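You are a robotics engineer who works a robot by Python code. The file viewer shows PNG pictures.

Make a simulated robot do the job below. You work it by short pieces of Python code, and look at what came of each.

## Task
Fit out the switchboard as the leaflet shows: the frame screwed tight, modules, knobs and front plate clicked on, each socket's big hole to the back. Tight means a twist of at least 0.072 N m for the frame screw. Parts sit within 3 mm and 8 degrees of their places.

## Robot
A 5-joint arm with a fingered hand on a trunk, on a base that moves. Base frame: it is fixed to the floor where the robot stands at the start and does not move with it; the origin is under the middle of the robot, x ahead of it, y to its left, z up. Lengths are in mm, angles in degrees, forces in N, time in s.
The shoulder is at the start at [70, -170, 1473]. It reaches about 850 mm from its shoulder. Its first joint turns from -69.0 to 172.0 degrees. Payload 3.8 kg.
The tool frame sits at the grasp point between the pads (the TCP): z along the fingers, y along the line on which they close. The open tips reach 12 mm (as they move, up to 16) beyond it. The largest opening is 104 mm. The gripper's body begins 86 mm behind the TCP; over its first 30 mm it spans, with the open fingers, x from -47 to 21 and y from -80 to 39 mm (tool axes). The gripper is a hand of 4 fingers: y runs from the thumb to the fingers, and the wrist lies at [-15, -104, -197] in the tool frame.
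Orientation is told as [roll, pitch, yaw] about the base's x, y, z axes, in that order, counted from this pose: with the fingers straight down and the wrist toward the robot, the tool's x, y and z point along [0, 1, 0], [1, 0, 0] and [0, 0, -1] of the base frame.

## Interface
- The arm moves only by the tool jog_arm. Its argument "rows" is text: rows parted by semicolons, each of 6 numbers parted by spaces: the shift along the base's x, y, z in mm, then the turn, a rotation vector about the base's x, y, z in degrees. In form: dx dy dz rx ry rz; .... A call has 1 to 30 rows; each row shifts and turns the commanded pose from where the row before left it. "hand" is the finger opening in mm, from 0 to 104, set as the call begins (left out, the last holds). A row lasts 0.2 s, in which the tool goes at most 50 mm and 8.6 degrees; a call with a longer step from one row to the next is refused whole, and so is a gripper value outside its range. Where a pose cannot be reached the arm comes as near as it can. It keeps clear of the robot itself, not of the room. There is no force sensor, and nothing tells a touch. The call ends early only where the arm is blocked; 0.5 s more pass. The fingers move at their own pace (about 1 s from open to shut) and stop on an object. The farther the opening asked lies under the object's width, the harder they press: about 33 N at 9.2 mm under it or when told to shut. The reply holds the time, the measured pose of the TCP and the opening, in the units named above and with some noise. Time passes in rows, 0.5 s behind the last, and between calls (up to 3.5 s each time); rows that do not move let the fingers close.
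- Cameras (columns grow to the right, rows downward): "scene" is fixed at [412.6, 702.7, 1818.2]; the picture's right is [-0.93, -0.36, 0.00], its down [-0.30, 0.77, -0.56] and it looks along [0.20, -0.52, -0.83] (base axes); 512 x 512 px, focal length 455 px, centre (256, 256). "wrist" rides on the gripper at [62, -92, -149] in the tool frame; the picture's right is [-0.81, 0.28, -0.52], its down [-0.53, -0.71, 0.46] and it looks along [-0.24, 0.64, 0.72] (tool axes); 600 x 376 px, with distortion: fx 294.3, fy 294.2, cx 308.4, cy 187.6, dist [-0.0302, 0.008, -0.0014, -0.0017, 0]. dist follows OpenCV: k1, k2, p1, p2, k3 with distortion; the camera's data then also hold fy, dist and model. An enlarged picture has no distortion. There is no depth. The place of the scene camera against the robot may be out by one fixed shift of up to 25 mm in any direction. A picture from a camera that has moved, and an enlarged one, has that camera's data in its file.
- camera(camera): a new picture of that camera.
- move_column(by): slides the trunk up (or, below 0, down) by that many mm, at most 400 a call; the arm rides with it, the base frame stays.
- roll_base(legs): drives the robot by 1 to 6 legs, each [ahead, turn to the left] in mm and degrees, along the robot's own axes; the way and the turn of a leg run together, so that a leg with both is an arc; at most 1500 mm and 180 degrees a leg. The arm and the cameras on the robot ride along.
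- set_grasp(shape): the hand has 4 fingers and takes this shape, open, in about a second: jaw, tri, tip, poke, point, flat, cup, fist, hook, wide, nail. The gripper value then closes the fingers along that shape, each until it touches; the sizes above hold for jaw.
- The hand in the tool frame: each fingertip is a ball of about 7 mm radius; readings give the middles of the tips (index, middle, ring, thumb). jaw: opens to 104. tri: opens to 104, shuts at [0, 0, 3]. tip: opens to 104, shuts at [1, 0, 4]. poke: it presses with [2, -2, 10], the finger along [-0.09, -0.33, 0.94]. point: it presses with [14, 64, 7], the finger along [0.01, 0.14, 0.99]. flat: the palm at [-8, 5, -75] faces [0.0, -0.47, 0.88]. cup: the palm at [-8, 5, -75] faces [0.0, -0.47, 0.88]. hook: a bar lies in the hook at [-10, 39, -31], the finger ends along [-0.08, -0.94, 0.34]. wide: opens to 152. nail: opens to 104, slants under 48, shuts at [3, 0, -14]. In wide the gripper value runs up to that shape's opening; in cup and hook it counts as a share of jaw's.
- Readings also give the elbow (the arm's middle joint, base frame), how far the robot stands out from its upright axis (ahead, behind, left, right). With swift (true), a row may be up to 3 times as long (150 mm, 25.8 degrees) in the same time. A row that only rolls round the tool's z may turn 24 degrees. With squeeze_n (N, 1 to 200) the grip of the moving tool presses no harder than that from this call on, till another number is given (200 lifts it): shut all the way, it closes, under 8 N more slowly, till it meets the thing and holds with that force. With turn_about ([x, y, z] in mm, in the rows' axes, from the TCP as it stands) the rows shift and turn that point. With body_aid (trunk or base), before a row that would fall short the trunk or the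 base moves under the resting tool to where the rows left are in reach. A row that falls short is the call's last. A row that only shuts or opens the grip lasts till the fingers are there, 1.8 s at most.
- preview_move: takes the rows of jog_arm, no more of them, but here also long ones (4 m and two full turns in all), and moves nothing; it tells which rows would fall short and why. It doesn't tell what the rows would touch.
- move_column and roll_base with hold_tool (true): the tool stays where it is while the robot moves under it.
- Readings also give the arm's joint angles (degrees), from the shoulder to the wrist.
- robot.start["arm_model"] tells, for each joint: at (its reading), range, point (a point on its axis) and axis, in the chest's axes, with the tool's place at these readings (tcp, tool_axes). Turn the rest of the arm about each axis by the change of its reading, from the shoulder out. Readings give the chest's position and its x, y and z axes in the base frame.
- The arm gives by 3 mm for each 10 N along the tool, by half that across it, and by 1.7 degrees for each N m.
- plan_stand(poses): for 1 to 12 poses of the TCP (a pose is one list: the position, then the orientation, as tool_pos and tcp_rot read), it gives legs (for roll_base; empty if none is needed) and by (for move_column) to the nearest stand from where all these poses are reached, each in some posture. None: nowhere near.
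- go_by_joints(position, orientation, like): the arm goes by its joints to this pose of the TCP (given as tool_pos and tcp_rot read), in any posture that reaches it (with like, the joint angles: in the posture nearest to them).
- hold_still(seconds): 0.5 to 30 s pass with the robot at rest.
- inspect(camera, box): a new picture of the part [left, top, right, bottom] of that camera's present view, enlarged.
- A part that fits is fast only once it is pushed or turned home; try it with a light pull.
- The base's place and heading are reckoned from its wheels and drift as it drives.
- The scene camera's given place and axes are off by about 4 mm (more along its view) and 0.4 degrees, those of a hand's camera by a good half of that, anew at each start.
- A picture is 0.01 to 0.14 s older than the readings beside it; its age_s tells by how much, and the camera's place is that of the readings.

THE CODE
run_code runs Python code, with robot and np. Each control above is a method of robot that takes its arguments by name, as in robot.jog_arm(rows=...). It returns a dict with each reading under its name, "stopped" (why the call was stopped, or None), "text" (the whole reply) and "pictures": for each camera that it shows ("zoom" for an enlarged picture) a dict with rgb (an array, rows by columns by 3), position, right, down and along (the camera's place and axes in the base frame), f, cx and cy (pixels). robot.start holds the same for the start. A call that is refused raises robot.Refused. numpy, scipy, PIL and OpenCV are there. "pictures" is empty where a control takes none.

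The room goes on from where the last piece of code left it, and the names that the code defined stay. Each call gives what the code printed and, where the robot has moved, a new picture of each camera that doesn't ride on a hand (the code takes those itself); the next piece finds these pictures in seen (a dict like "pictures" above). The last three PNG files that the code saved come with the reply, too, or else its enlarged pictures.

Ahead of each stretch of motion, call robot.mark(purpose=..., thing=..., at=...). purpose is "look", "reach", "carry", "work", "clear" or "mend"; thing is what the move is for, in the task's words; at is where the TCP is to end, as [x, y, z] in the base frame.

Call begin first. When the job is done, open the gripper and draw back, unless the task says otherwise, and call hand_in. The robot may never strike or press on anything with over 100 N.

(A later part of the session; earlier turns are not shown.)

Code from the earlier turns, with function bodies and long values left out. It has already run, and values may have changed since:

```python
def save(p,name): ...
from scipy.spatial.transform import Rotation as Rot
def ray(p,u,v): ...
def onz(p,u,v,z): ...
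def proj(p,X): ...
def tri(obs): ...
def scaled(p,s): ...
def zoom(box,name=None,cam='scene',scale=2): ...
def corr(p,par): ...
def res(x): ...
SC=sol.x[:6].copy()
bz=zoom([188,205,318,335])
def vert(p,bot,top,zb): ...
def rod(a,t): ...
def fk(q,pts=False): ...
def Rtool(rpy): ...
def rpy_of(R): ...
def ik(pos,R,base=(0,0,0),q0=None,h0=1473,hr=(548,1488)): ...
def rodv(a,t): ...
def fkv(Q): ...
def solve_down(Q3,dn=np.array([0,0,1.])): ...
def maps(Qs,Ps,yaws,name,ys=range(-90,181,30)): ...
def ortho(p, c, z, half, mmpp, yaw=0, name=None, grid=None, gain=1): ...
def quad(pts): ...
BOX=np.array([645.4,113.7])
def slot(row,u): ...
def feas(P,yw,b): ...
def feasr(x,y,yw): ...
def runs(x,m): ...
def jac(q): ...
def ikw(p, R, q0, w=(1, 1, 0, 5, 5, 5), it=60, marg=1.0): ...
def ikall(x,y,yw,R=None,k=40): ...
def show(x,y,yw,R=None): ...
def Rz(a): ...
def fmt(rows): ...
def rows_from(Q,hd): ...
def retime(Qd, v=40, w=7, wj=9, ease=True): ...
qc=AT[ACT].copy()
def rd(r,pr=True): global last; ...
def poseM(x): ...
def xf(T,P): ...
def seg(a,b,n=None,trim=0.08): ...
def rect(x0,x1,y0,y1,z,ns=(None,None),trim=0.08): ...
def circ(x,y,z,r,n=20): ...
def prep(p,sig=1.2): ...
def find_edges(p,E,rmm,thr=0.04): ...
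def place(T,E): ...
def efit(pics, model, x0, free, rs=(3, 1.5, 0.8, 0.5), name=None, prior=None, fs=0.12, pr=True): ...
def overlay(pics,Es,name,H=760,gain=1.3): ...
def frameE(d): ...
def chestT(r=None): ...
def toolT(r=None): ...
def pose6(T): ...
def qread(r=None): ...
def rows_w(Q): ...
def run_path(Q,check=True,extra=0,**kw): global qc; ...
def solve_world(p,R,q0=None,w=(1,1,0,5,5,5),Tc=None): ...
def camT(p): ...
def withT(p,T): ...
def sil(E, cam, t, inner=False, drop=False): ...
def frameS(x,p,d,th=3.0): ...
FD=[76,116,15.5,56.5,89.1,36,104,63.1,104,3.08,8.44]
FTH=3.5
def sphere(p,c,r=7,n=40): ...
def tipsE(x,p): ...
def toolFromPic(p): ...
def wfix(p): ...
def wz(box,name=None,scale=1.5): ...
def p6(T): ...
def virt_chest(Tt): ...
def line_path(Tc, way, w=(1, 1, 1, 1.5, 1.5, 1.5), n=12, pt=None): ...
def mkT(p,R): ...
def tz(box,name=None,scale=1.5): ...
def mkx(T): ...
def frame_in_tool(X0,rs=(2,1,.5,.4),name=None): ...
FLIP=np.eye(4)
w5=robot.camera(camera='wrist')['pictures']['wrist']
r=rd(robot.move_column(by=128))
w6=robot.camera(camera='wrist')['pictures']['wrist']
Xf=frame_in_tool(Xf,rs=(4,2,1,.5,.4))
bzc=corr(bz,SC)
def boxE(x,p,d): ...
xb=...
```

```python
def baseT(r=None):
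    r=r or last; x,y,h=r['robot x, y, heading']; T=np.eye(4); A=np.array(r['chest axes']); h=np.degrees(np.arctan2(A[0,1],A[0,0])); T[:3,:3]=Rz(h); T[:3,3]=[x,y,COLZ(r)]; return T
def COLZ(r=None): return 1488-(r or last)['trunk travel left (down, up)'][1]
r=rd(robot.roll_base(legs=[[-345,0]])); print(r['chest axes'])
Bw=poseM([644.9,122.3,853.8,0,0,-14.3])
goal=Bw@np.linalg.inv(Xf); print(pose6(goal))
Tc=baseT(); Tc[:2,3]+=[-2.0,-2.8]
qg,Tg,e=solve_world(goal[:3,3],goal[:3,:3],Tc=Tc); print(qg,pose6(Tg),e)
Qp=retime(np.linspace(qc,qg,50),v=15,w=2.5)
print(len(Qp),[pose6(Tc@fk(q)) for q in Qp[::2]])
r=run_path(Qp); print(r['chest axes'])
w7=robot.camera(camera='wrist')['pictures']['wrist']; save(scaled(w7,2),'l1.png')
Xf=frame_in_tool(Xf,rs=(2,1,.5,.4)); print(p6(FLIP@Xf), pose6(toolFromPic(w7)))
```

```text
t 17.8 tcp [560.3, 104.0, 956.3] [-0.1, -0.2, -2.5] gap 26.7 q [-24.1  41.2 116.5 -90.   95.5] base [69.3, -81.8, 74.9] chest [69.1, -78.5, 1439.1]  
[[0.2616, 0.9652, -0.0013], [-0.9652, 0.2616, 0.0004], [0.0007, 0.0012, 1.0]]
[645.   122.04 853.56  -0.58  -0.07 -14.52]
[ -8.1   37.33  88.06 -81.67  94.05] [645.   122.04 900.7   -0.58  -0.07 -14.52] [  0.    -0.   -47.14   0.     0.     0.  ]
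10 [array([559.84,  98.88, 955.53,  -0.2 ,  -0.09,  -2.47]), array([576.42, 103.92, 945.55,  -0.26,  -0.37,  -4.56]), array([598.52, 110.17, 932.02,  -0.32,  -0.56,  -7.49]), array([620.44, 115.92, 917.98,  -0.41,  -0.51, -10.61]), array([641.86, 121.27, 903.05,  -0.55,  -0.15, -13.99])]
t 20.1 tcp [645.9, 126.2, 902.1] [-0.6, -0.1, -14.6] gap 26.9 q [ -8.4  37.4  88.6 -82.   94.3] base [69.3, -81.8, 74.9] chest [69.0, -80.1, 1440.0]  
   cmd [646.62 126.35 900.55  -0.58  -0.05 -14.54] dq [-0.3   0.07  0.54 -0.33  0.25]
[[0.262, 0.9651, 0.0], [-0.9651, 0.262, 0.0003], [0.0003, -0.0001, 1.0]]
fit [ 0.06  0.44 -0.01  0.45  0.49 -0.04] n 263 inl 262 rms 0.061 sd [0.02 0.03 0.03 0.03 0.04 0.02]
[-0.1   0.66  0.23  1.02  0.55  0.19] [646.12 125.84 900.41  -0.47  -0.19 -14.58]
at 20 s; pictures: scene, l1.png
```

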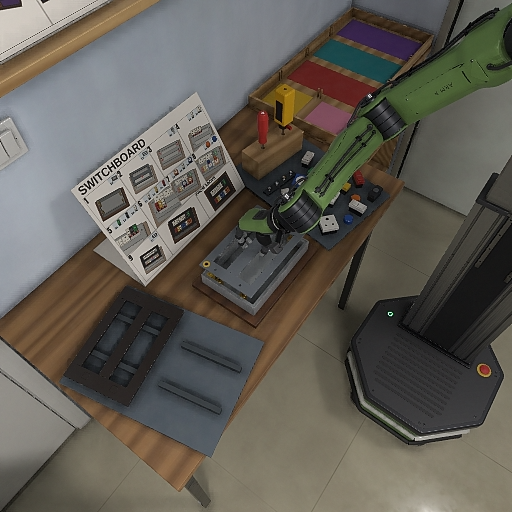

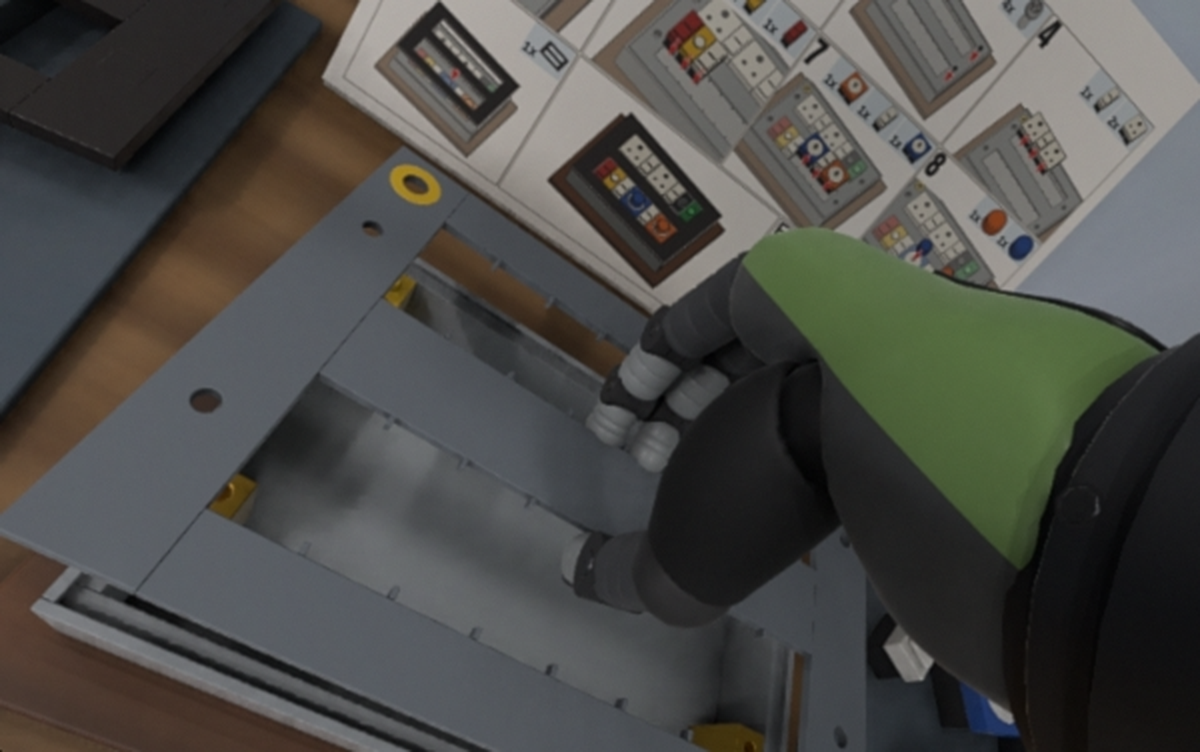

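```python
BD=[80,120,76.95,116.95,3.5,2.56]
s7=corr(zoom([188,205,318,335],'l1.png'),SC)
Xb=np.linalg.inv(toolFromPic(w7))@Bw
ps=[tz(b) for b in ([0,260,185,376],[170,110,330,210],[320,290,450,376])]
overlay(ps[:2],[boxE(p6(Xb),ps[0],BD)]*2,'l2.png',H=560)
overlay(ps[2:],[boxE(p6(Xb),ps[0],BD)],'l3.png',H=560)
```

```text
at 20 s; pictures: l1.png, l2.png, l3.png
```

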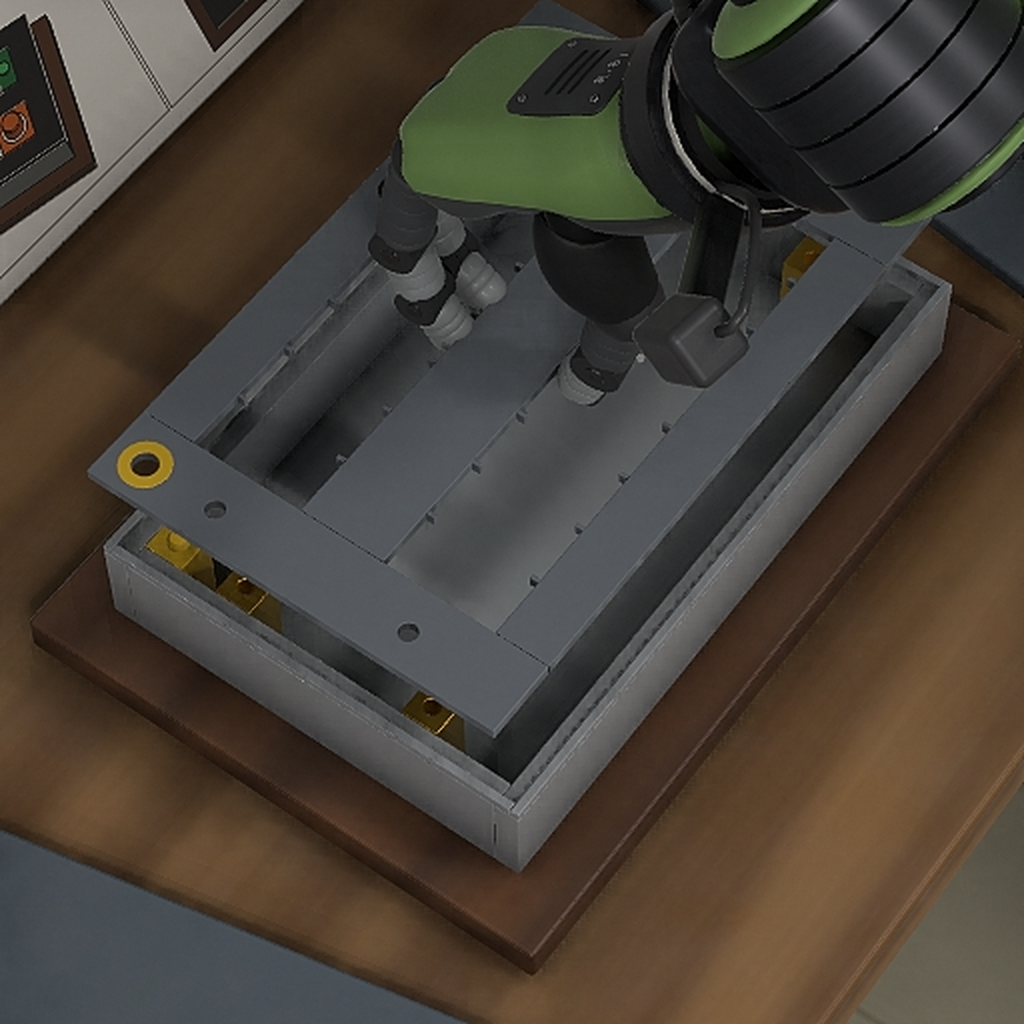

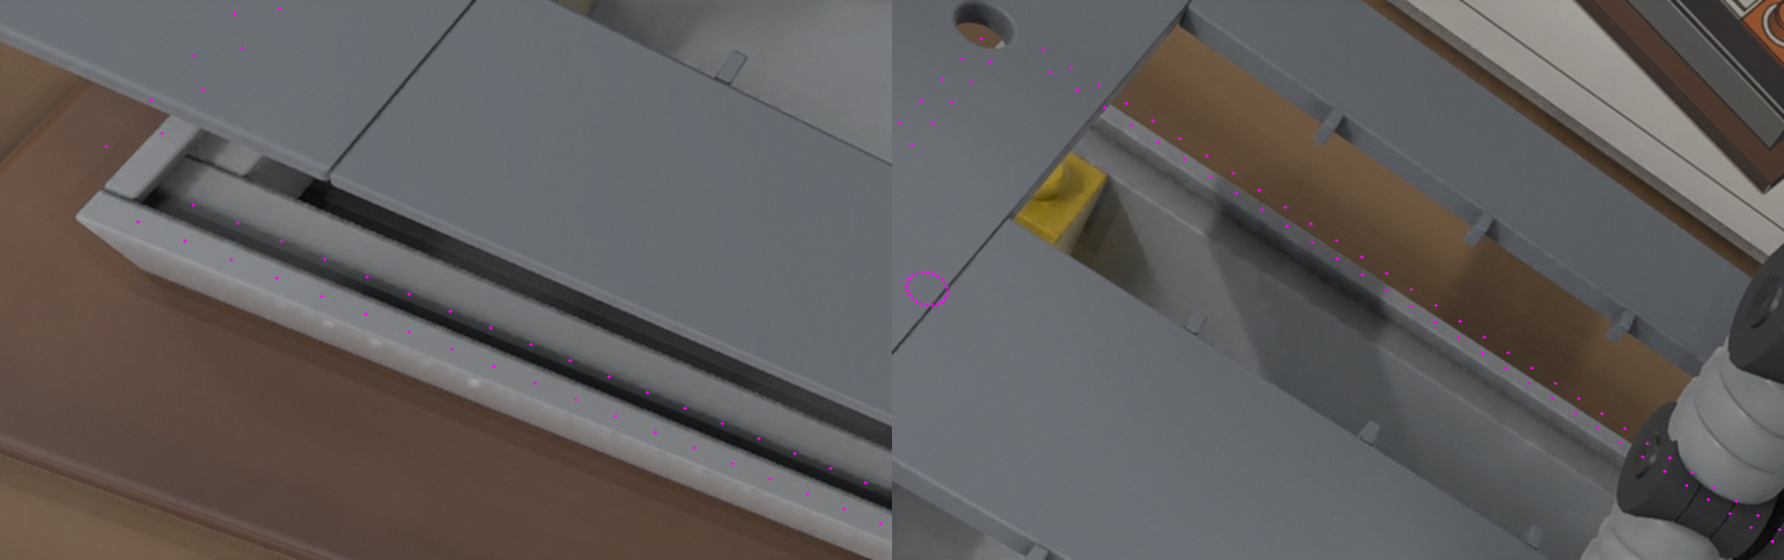

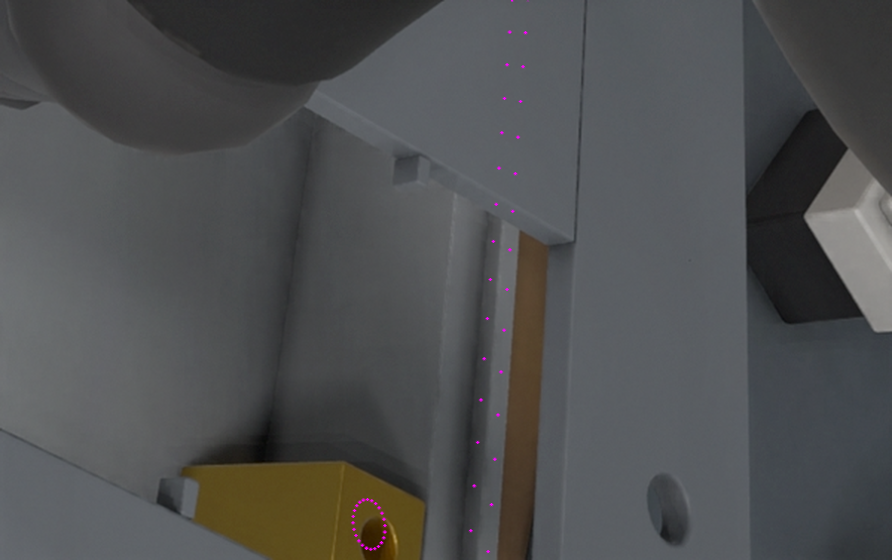

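```python
Bs=poseM(xb[:6])
def boxVis(T,yb=(30,105),xr=(-45,5)):
    E=[seg((-76.95,20,0),(-76.95,114,0),30),seg((-79,120,0),(-68,120,0),8),seg((-76,116.95,0),(-68,116.95,0),6),seg((80,yb[0],0),(80,yb[1],0),30),seg((xr[0],-120,0),(xr[1],-120,0),20)]
    return place(T,np.vstack(E))
Xb0=Xb@poseM([-2.2,-2,0,0,0,0])
x=efit(ps,lambda x,p:boxVis(Xb0@poseM(x)),np.zeros(6),[0,1,2,5],rs=(1.6,1,.6,.4)); Xb=Xb0@poseM(x)
overlay(ps[:2],[boxVis(Xb)]*2,'l2.png',H=560)
print('wrist: frame in box',p6(np.linalg.inv(Xb)@Xf))
rel=np.linalg.inv(Xb)@Xf
def frameTop(T,p):
    W,L,a,b_,l,hx,hy,rx,ry,hr,rr=FD; cam=xf(np.linalg.inv(T),p['position'])
    E=[sil(rect(-W,W,-L,L,0,(30,50),.03),cam,FTH),sil(rect(a,b_,-l,l,0,(10,40),.03),cam,FTH,True),sil(rect(-b_,-a,-l,l,0,(10,40),.03),cam,FTH,True)]
    E+=[circ(i*hx,j*hy,0,hr,24) for i in(1,-1) for j in(1,-1)]+[circ(rx,ry,0,rr,30)]
    return place(T,np.vstack(E))
x=efit([s7],lambda x,p:frameTop(Bs@poseM(x),p),p6(rel),range(6),rs=(2.5,1.5,.8,.5),name='l1.png')
x=efit([s7],lambda x,p:frameTop(Bs@poseM(x),p),p6(rel),[0,1,5],rs=(2.5,1.5,.8,.5))
print('box world',p6(toolFromPic(w7)@Xb))
```

```text
fit [ 0.93 -0.07 -0.56  0.    0.    0.16] n 68 inl 68 rms 0.066 sd [0.06 0.05 0.05 0.05]
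wrist: frame in box [ 1.5   6.46 47.4   0.55  0.37 -0.26]
fit [ 2.22  6.22 46.63  0.29  0.39 -0.22] n 362 inl 319 rms 0.106 sd [0.09 0.12 0.23 0.03 0.04 0.02]
fit [ 1.89  6.75 47.4   0.55  0.37 -0.11] n 349 inl 304 rms 0.125 sd [0.01 0.02 0.01]
box world [643.16 120.61 853.24   0.     0.   -14.14]
at 20 s; pictures: l2.png, l1.png
```

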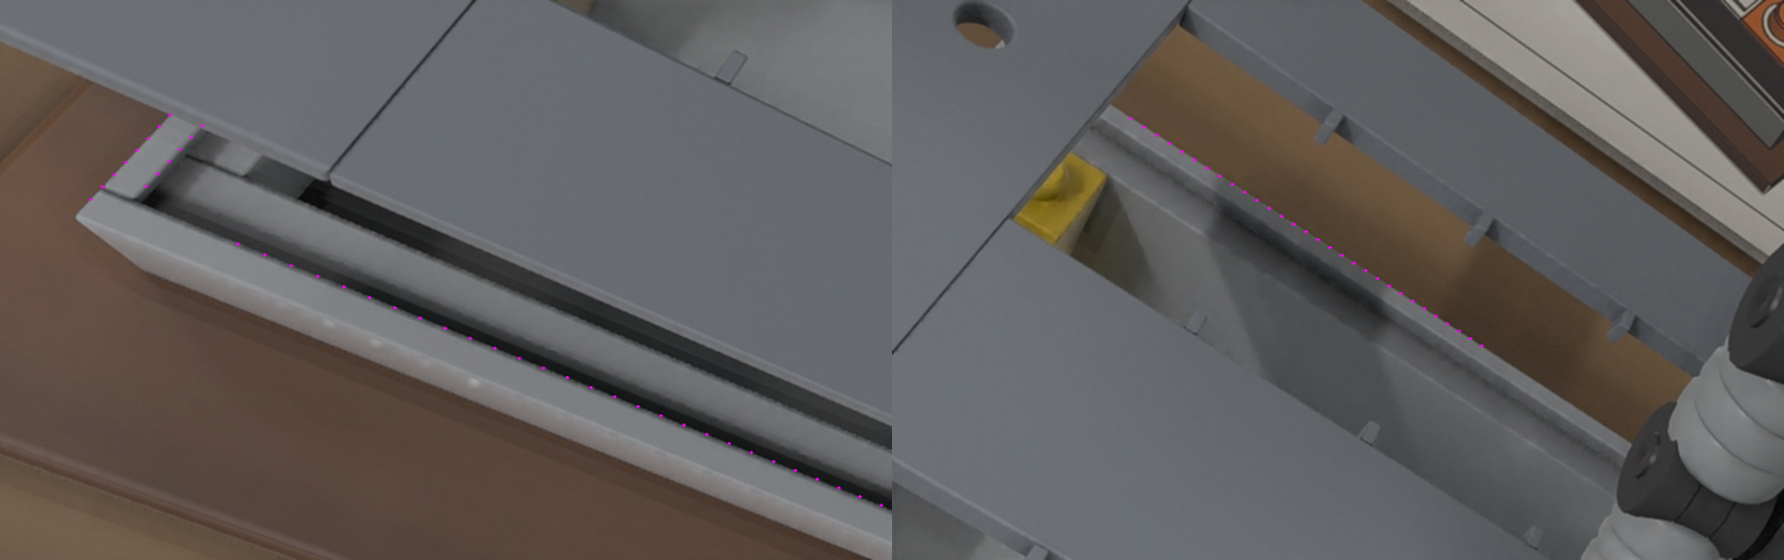

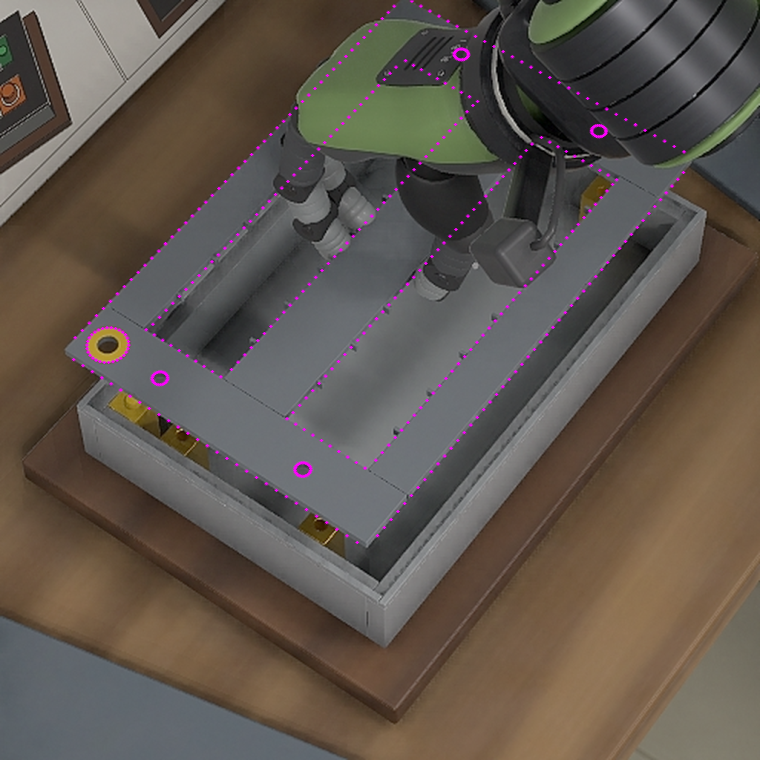

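```python
def align_to(goal_from_now,Tt):
    # goal_from_now: world pose wanted for the tool, Tt: world pose of the tool now. Solves the arm for x,y and orientation; returns the height left for the trunk
    Tc=virt_chest(Tt); q,T,e=solve_world(goal_from_now[:3,3],goal_from_now[:3,:3],Tc=Tc); return q,goal_from_now[2,3]-T[2,3],e
Tt=toolFromPic(w7); Bw=Tt@Xb; relm=poseM([1.8,6.5,47.2,.45,.37,-.2]); Fnow=Bw@relm
goal=Bw@np.linalg.inv(Fnow)@Tt
qg,dz,e=align_to(goal,Tt); print(qg,dz,e)
run_path(retime(np.linspace(qc,qg,10),v=8,w=1,ease=False))
r=rd(robot.move_column(by=round(dz+9,1)))
w8=robot.camera(camera='wrist')['pictures']['wrist']; save(scaled(w8,2),'l2.png')
Xf=frame_in_tool(Xf,rs=(1,.5,.4)); print(p6(FLIP@Xf), pose6(toolFromPic(w8)))
print('dead reckoning',p6(np.linalg.inv(Bw)@toolFromPic(w8)@Xf))
s8=corr(zoom([188,205,318,335]),SC)
x=efit([s8],lambda x,p:frameTop(Bs@poseM(x),p),[0,0,9,0,0,0],range(6),rs=(2,1.2,.8,.5),name='l1.png')
```

```text
[ -9.43  37.78  89.84 -82.67  94.47] -50.19684417569181 [  0.   -0.  -50.2   0.   -0.    0. ]
t 21.2 tcp [643.2, 120.2, 904.0] [-0.7, -0.5, -14.3] gap 26.9 q [ -9.7  37.9  90.4 -82.8  94.7] base [69.3, -81.8, 74.9] chest [69.0, -80.2, 1440.0]  
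   cmd [643.19 120.38 903.6   -1.02  -0.42 -14.34] dq [-0.27  0.12  0.56 -0.13  0.23]
t 22.3 tcp [642.2, 120.1, 861.5] [-0.7, -0.5, -14.3] gap 26.9 q [ -9.8  37.9  90.5 -82.9  94.8] base [69.3, -81.8, 74.9] chest [69.4, -80.1, 1397.3]  
fit [-0.07 -0.03  0.04  0.11  0.05  0.05] n 257 inl 257 rms 0.068 sd [0.02 0.02 0.03 0.03 0.03 0.02]
[-0.17  0.64  0.28  1.14  0.6   0.24] [642.18 122.3  863.49  -0.73  -0.62 -14.21]
dead reckoning [-1.53  2.04 10.52  0.41 -0.02  0.16]
fit [-0.73  0.07  9.12  0.27 -0.03  0.3 ] n 354 inl 312 rms 0.105 sd [0.09 0.12 0.24 0.03 0.04 0.02]
at 22 s; pictures: scene, l2.png, l1.png
```

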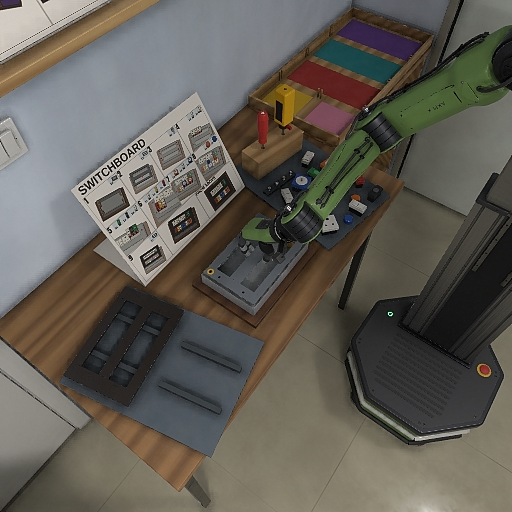

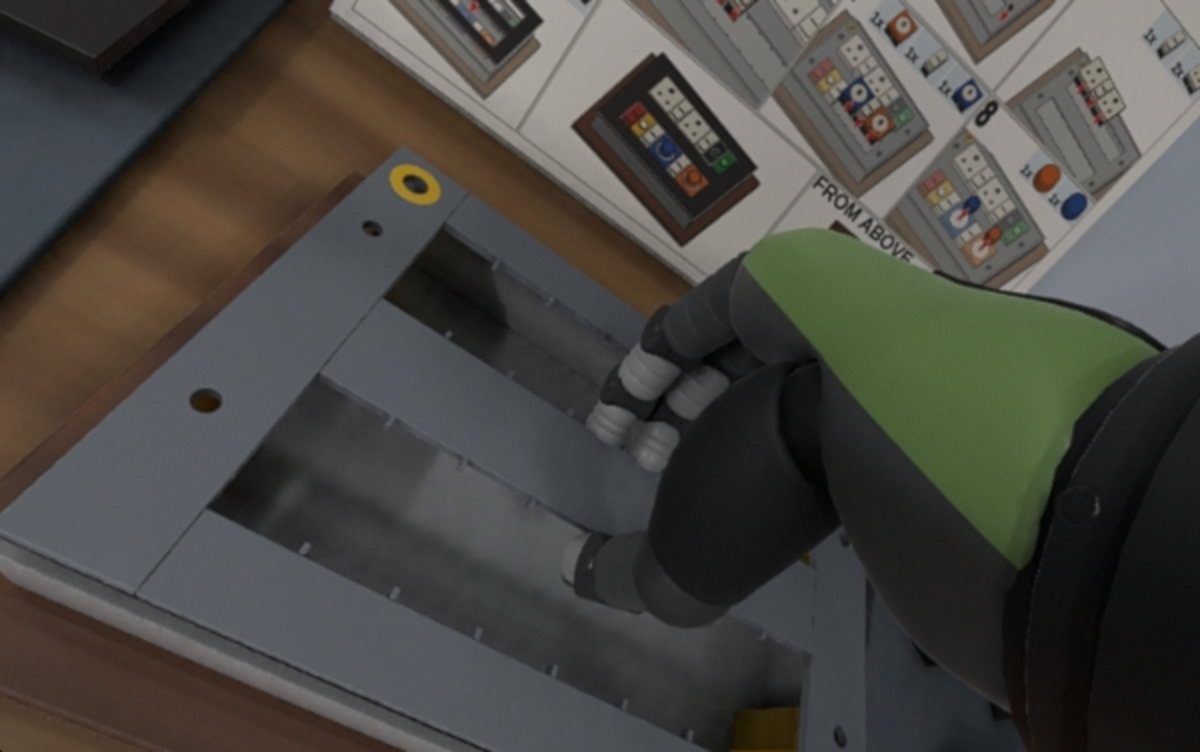

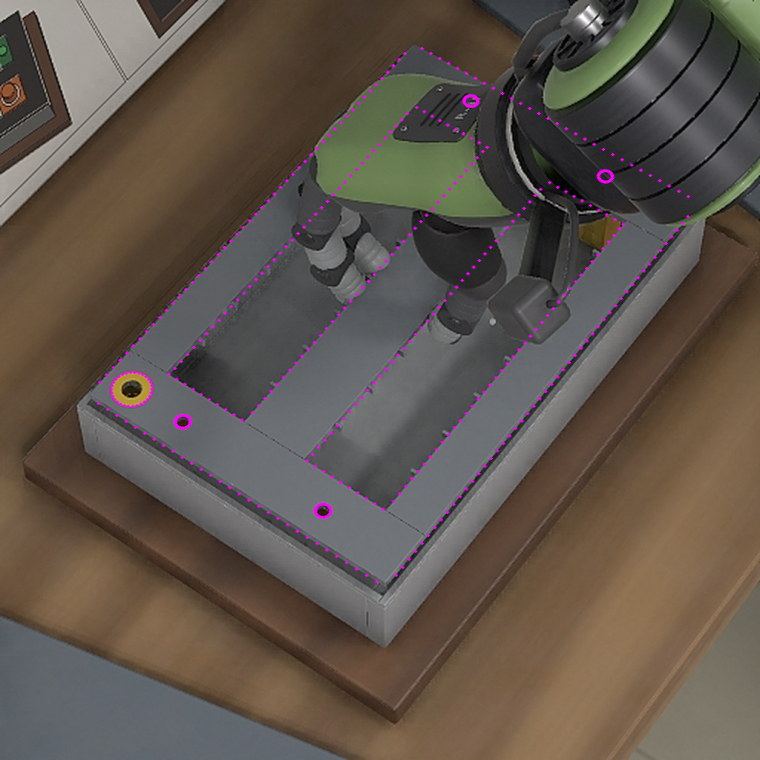

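```python
Tt=toolFromPic(w8); Fnow=Tt@Xf; Bw=Fnow@np.linalg.inv(poseM([-0.7,0.1,9.2,0.27,-0.03,0.27]))
goal=Bw@np.linalg.inv(Fnow)@Tt
qg,dz,e=align_to(goal,Tt); print(qg,dz,e)
run_path([qc,qg])
r=rd(robot.move_column(by=round(dz-0.8,1)))
w9=robot.camera(camera='wrist')['pictures']['wrist']; save(scaled(w9,2),'l2.png')
Xf=frame_in_tool(Xf,rs=(2,1,.5,.4)); print(p6(FLIP@Xf), pose6(toolFromPic(w9)))
s9=corr(zoom([188,205,318,335],'l3.png'),SC)
x=efit([s9],lambda x,p:frameTop(Bs@poseM(x),p),[0,0,0,0,0,0],range(6),rs=(2,1.2,.8,.5))
```

```text
[ -9.13  37.7   89.47 -82.91  94.33] -8.73831108801187 [ 0.    0.   -8.74 -0.    0.   -0.  ]
t 22.8 tcp [641.3, 120.8, 862.5] [-0.7, -0.4, -14.3] gap 26.8 q [ -9.7  37.8  90.3 -82.6  94.7] base [69.3, -81.8, 74.9] chest [69.7, -80.0, 1397.4]  
   cmd [644.49 120.24 860.51  -1.3   -0.39 -14.61] dq [-0.57  0.1   0.83  0.31  0.37]
t 23.7 tcp [641.9, 120.4, 854.4] [-0.7, -0.5, -14.3] gap 23.7 q [ -9.7  37.9  90.1 -82.5  94.7] base [69.3, -81.8, 74.9] chest [67.5, -79.3, 1390.9]  
fit [ 0.39 -0.16  0.46 -0.34 -0.12 -0.28] n 274 inl 271 rms 0.081 sd [0.02 0.02 0.04 0.03 0.04 0.02]
[ 0.23  0.47  0.73  0.8   0.48 -0.05] [642.8  119.06 853.11  -0.72  -0.45 -14.25]
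fit [-1.11  2.29  4.78 -0.01 -0.07 -0.04] n 318 inl 217 rms 0.129 sd [0.14 0.18 0.36 0.06 0.06 0.03]
at 24 s; pictures: scene, l2.png, l3.png
```

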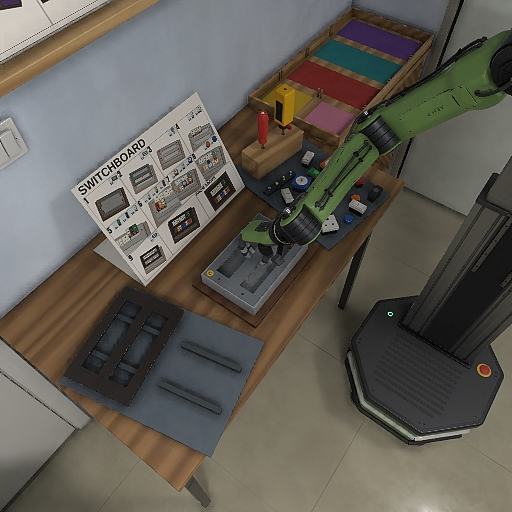

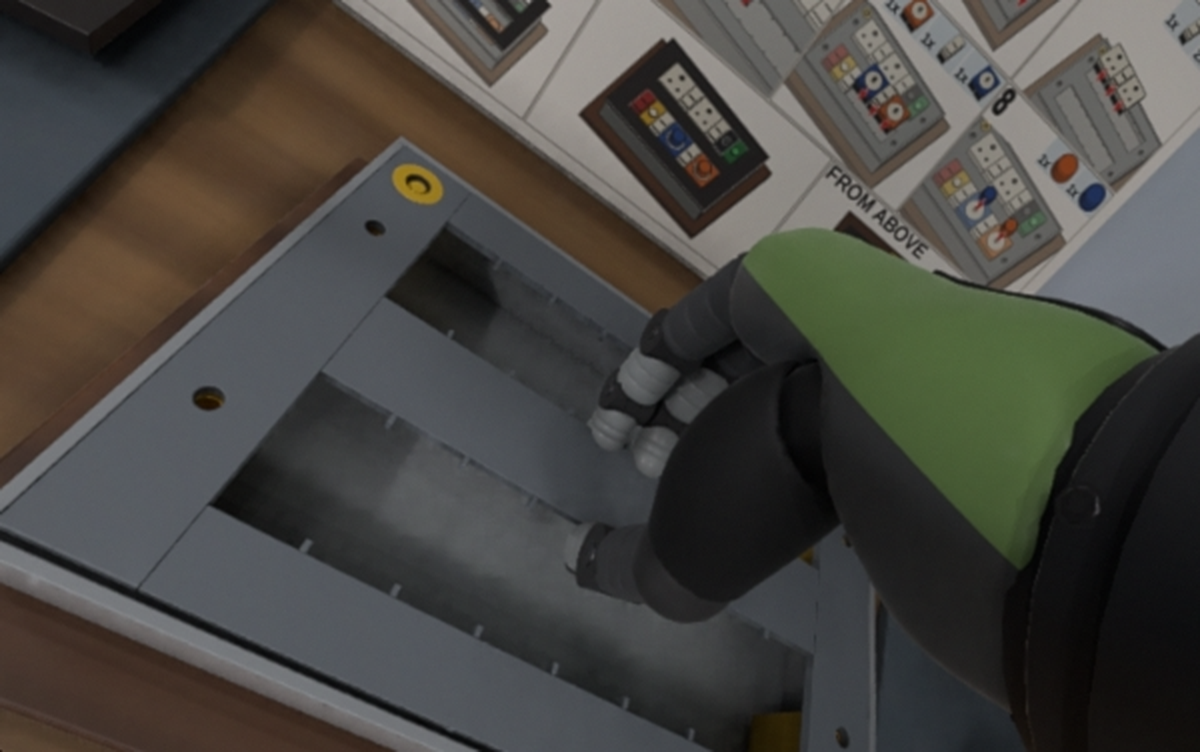

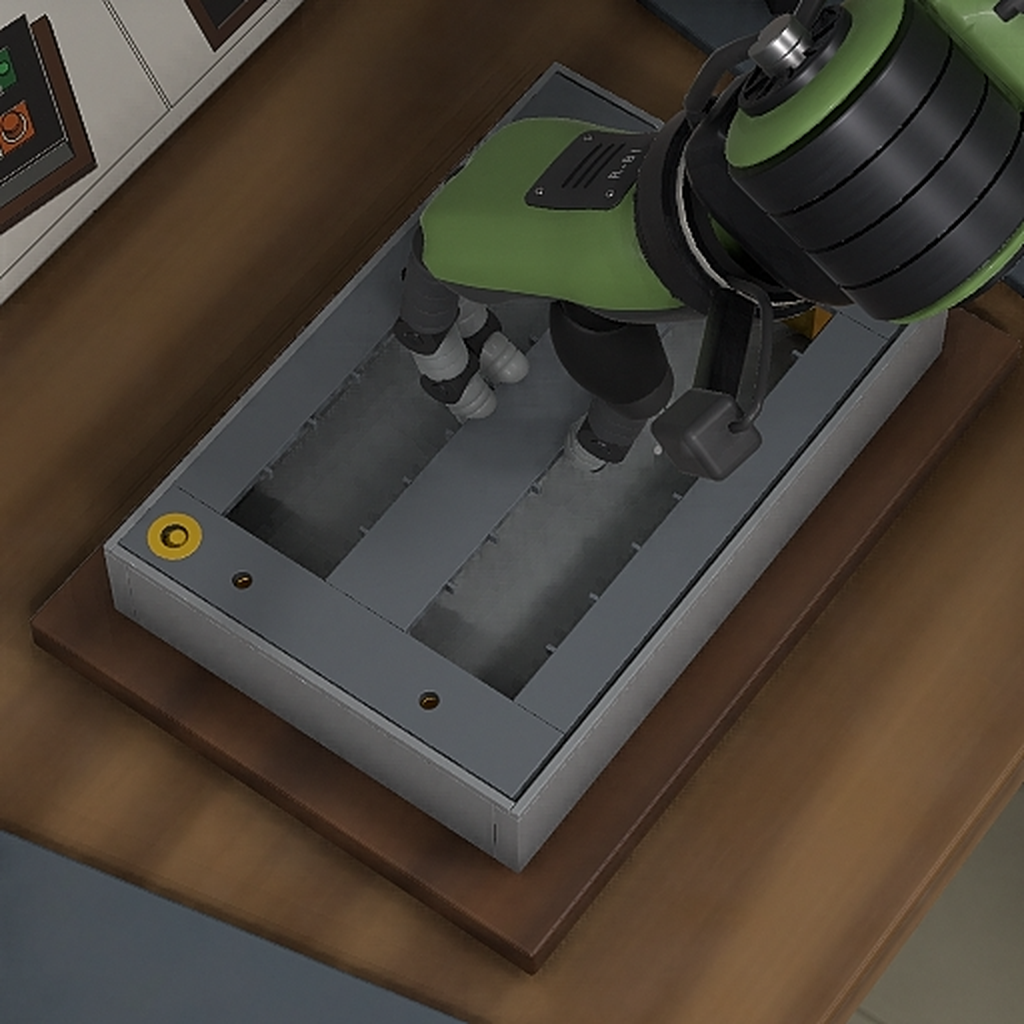

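```python
def frameIn(T,p):
    W,L,a,b_,l,hx,hy,rx,ry,hr,rr=FD; cam=xf(np.linalg.inv(T),p['position'])
    E=[sil(rect(a,b_,-l,l,0,(10,40),.03),cam,FTH,True),sil(rect(-b_,-a,-l,l,0,(10,40),.03),cam,FTH,True)]
    E+=[circ(i*hx,j*hy,0,hr,24) for i in(1,-1) for j in(1,-1)]+[circ(rx,ry,0,rr,30)]
    return place(T,np.vstack(E))
x=efit([s9],lambda x,p:frameIn(Bs@poseM(x),p),[0,0,0,0,0,0],[0,1,2,5],rs=(1.2,.8,.5))
a=tz([160,55,260,130],'l1.png'); b_=tz([0,180,130,310],'l2.png'); c_=tz([360,270,480,376],'l3.png')
print(last['fingertips'])
```

```text
fit [ 1.33 -0.1  -0.85  0.    0.   -0.1 ] n 202 inl 162 rms 0.108 sd [0.14 0.16 0.36 0.02]
[[8.6, 16.6, 3.3], [-7.1, 17.4, 2.6], [-24.9, -4.6, -65.8], [1.5, -19.7, 1.5]]
at 24 s; pictures: l1.png, l2.png, l3.png
```

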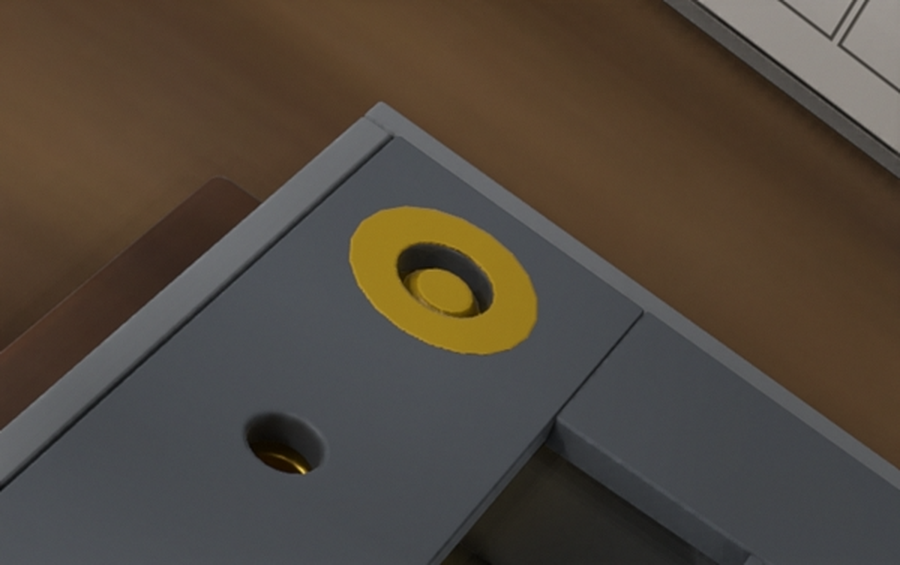

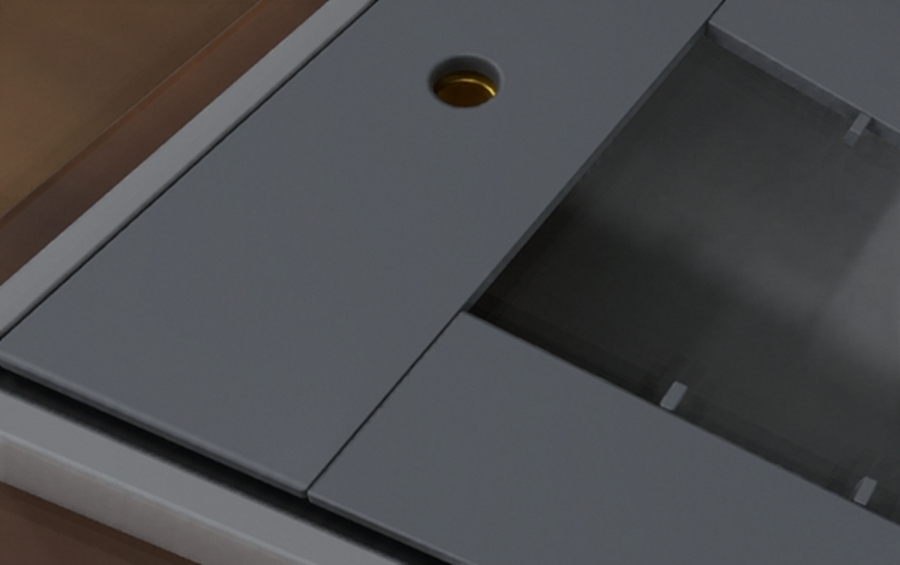

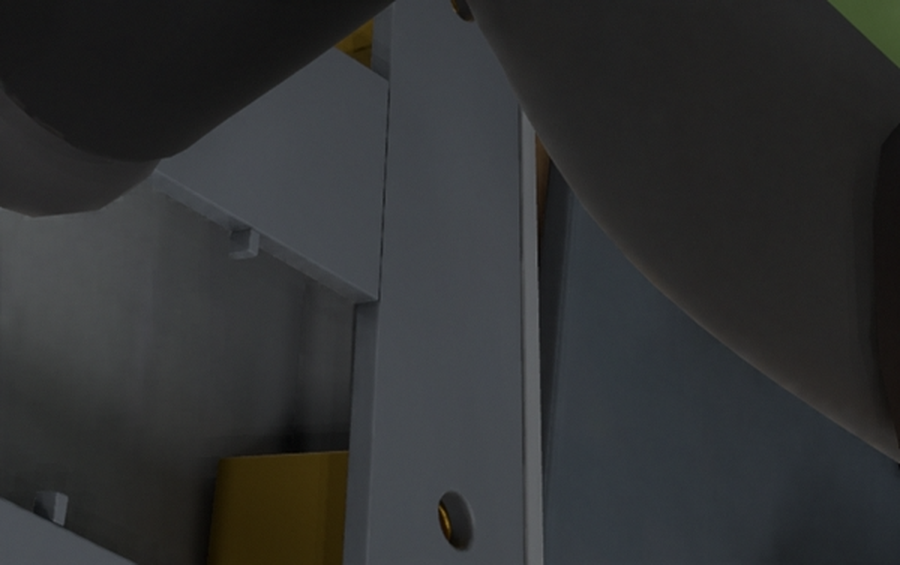

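```python
def nudge(dw,rv=(0,0,0),n=1,w=(1,1,1,1.5,1.5,1.5),**kw):
    Tc=chestT(); A=Tc@fk(qc); B_=mkT(A[:3,3]+np.array(dw,float),Rot.from_rotvec(np.radians(rv)).as_matrix()@A[:3,:3])
    Q,e=line_path(Tc,[B_],w=w,n=n); 
    return run_path(Q,**kw)
def frame_gap():
    ps=[tz(b) for b in ([120,60,320,185],[0,160,210,292],[140,170,340,295],[0,250,200,376],[290,276,450,376])]
    X=Xf
    x=efit(ps,lambda x,p:frameIn(X@poseM(x),p),np.zeros(6),range(6),rs=(2,1,.5,.4),pr=False); X=X@poseM(x)
    E=np.vstack([seg((80,30,0),(80,118,0),30),seg((-70,120,0),(78,120,0),40),seg((-76.95,20,0),(-76.95,110,0),30),seg((-60,-120,0),(10,-120,0),20)])
    x=efit(ps,lambda x,p:place(X@poseM(x),E),[-.7,0,0,0,0,0],[0,1,2,5],rs=(1,.7,.5,.4))
    overlay([ps[0],ps[3]],[place(X@poseM(x),E)]*2,'l1.png',H=560)
    return X,x
X,x=frame_gap(); print('box in frame',x,p6(FLIP@X))
```

```text
fit [-0.65 -0.58 -0.78  0.    0.    0.05] n 86 inl 86 rms 0.032 sd [0.05 0.02 0.03 0.03]
box in frame [-0.65 -0.58 -0.78  0.    0.    0.05] [ 0.19  0.44  0.8   0.82  0.43 -0.02]
at 24 s; pictures: l1.png
```

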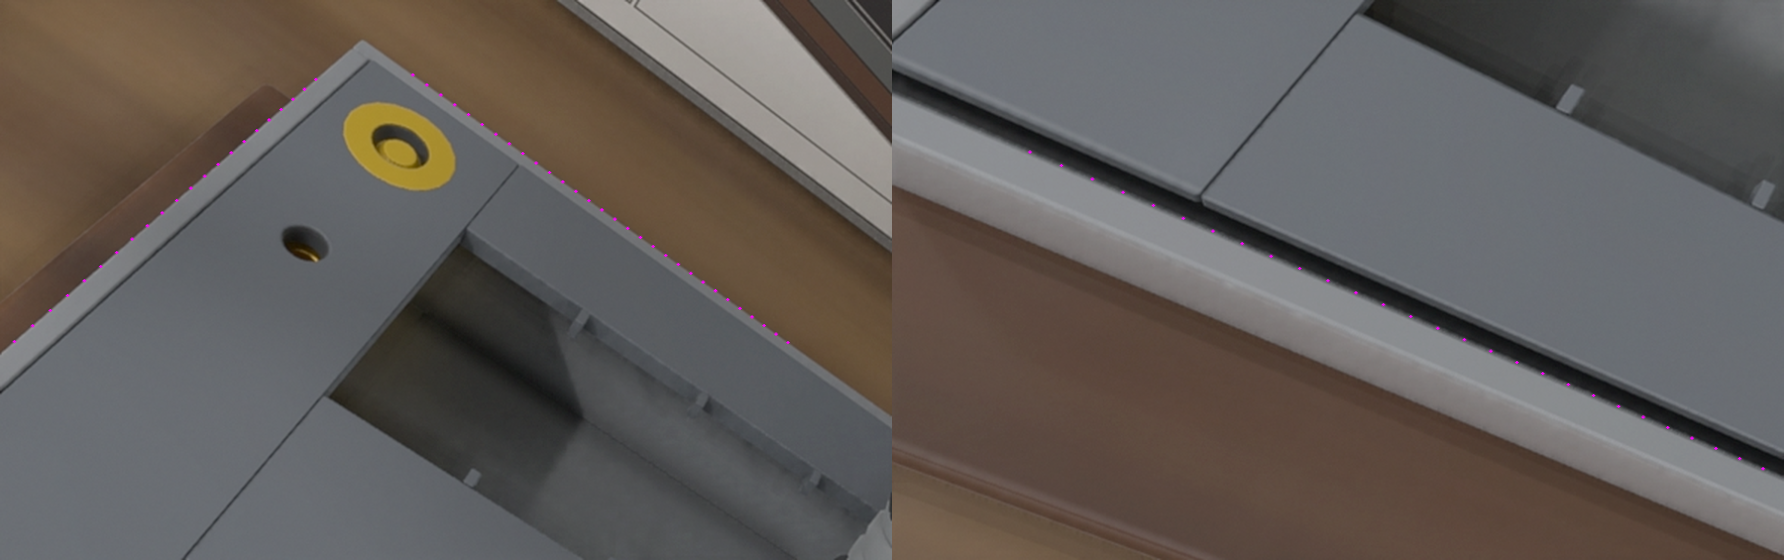

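```python
Xf=X
d=Rz(-14.2)@[-1.0,-0.7,0]
nudge(d)
X,x=frame_gap(); print('box in frame',x,p6(FLIP@X),last['fingertips']); Xf=X
```

```text
t 24.3 tcp [642.1, 119.5, 854.6] [-0.8, -0.5, -14.2] gap 19.9 q [ -9.8  37.9  90.3 -82.5  94.8] base [69.3, -81.8, 74.9] chest [67.3, -79.6, 1390.9]  
   cmd [641.27 120.23 854.36  -1.27  -0.38 -14.62] dq [-0.5   0.22  0.58  0.52  0.37]
fit [-1.6  -0.07  0.1   0.    0.   -0.75] n 45 inl 44 rms 0.063 sd [0.08 0.04 0.09 0.03]
box in frame [-1.6  -0.07  0.1   0.    0.   -0.75] [ 0.16  2.55 -0.65 -1.33 -2.86 -0.55] [[8.6, 15.5, 4.3], [-8.3, 16.3, 4.1], [-24.9, -4.6, -65.8], [-2.1, -17.8, 1.1]]
at 24 s; pictures: scene, l1.png
```

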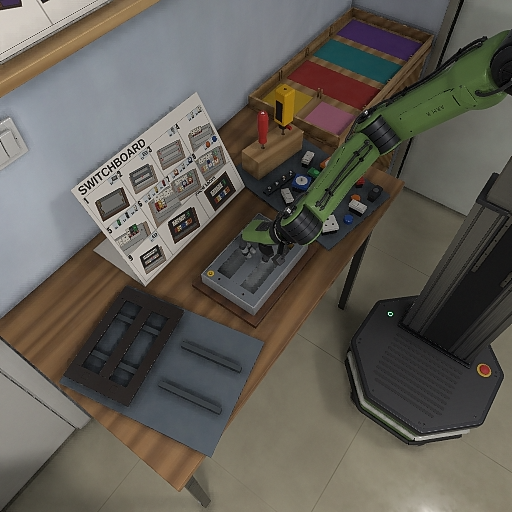

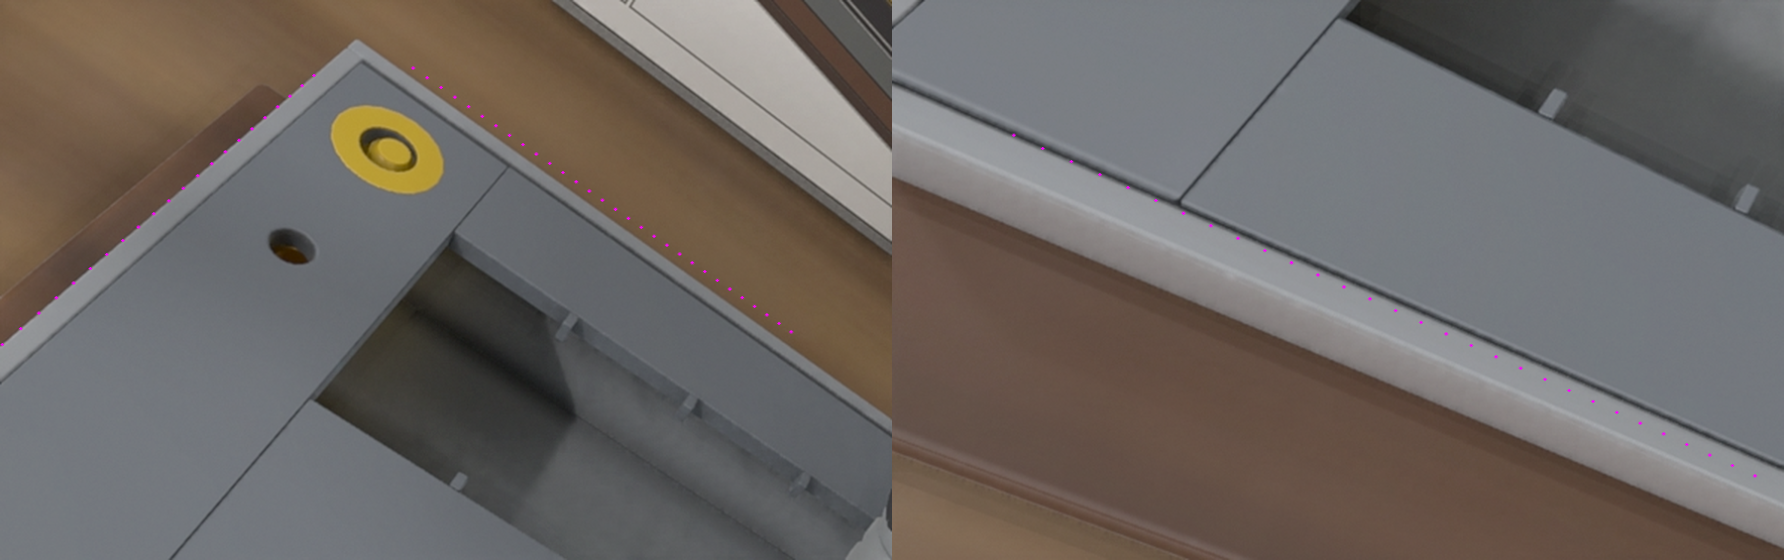

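```python
a=tz([240,170,380,320],'l1.png',2); s=zoom([225,235,285,295],'l2.png',scale=1.5)
```

```text
at 24 s; pictures: l1.png, l2.png
```

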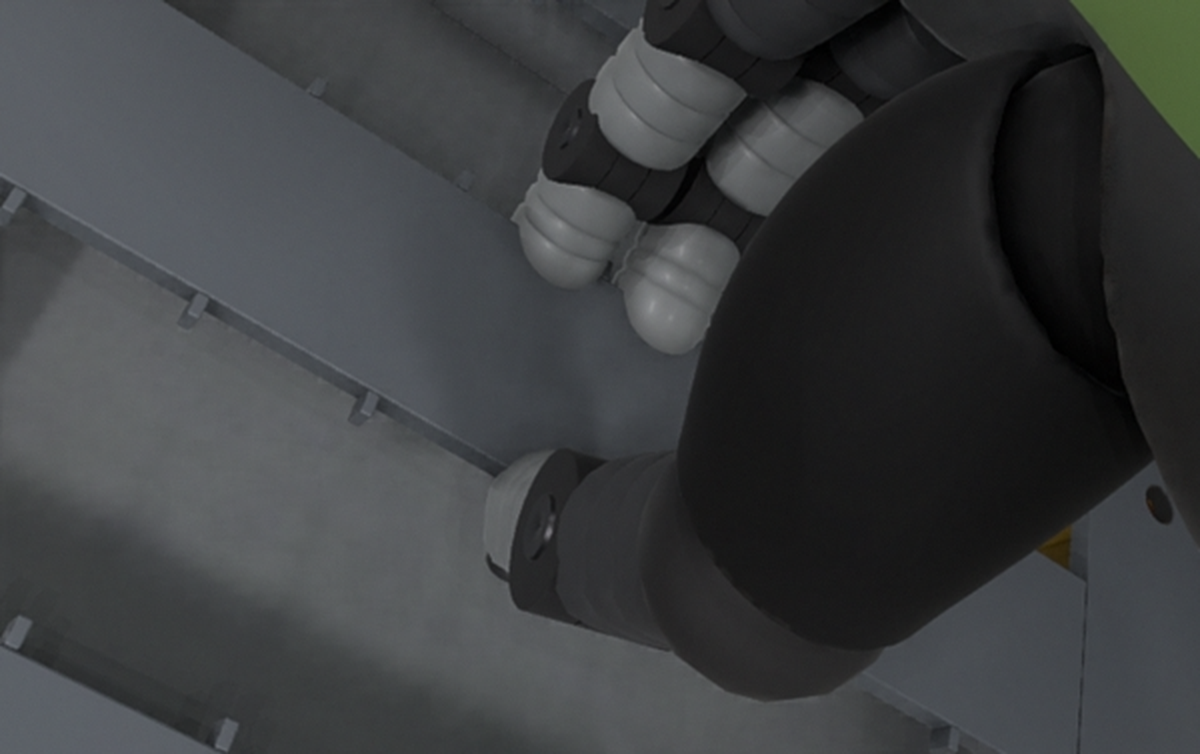

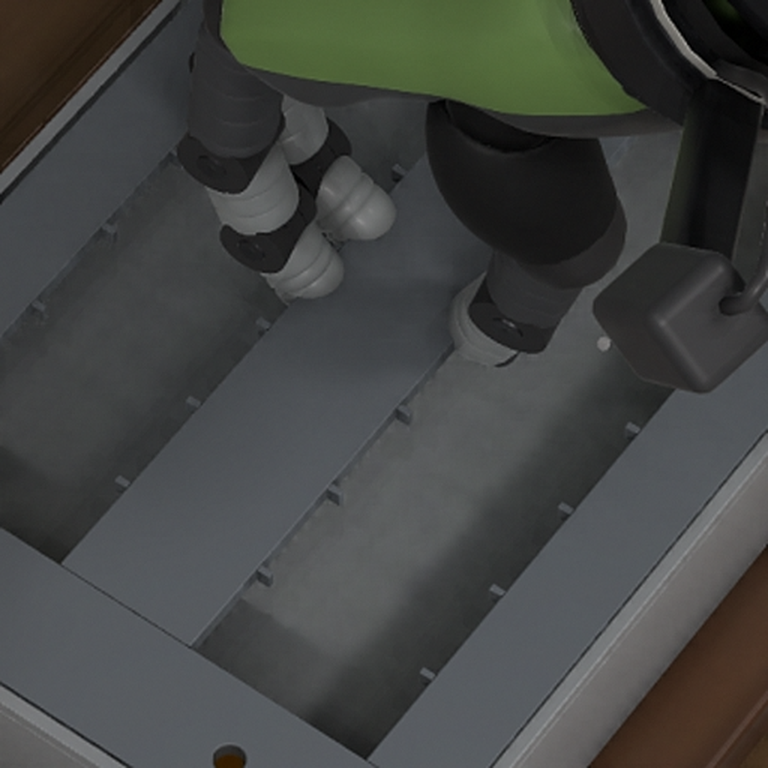

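```python
Xn=poseM([0,0,0,0,0,0]); Xn=np.linalg.inv(FLIP)@poseM([-0.6,1.2,0,0.8,0.45,-0.1])
ps=[tz(b) for b in ([120,60,320,185],[0,160,210,292],[140,170,340,295],[120,276,280,376],[290,276,450,376])]
x=efit(ps,lambda x,p:frameIn(Xn@poseM(x),p),np.zeros(6),[0,1,2,5],rs=(2,1,.5,.4)); Xf=Xn@poseM(x); print(p6(FLIP@Xf))
overlay([a],[np.vstack([sphere(a,np.array(t)) for t in last['fingertips']]+[frameIn(Xf,a)])],'l1.png',H=754)
```

```text
fit [-0.04  0.46 -0.27  0.    0.    0.09] n 197 inl 197 rms 0.076 sd [0.02 0.02 0.04 0.01]
[-0.65  1.67 -0.26  0.8   0.45 -0.01]
at 24 s; pictures: l1.png
```

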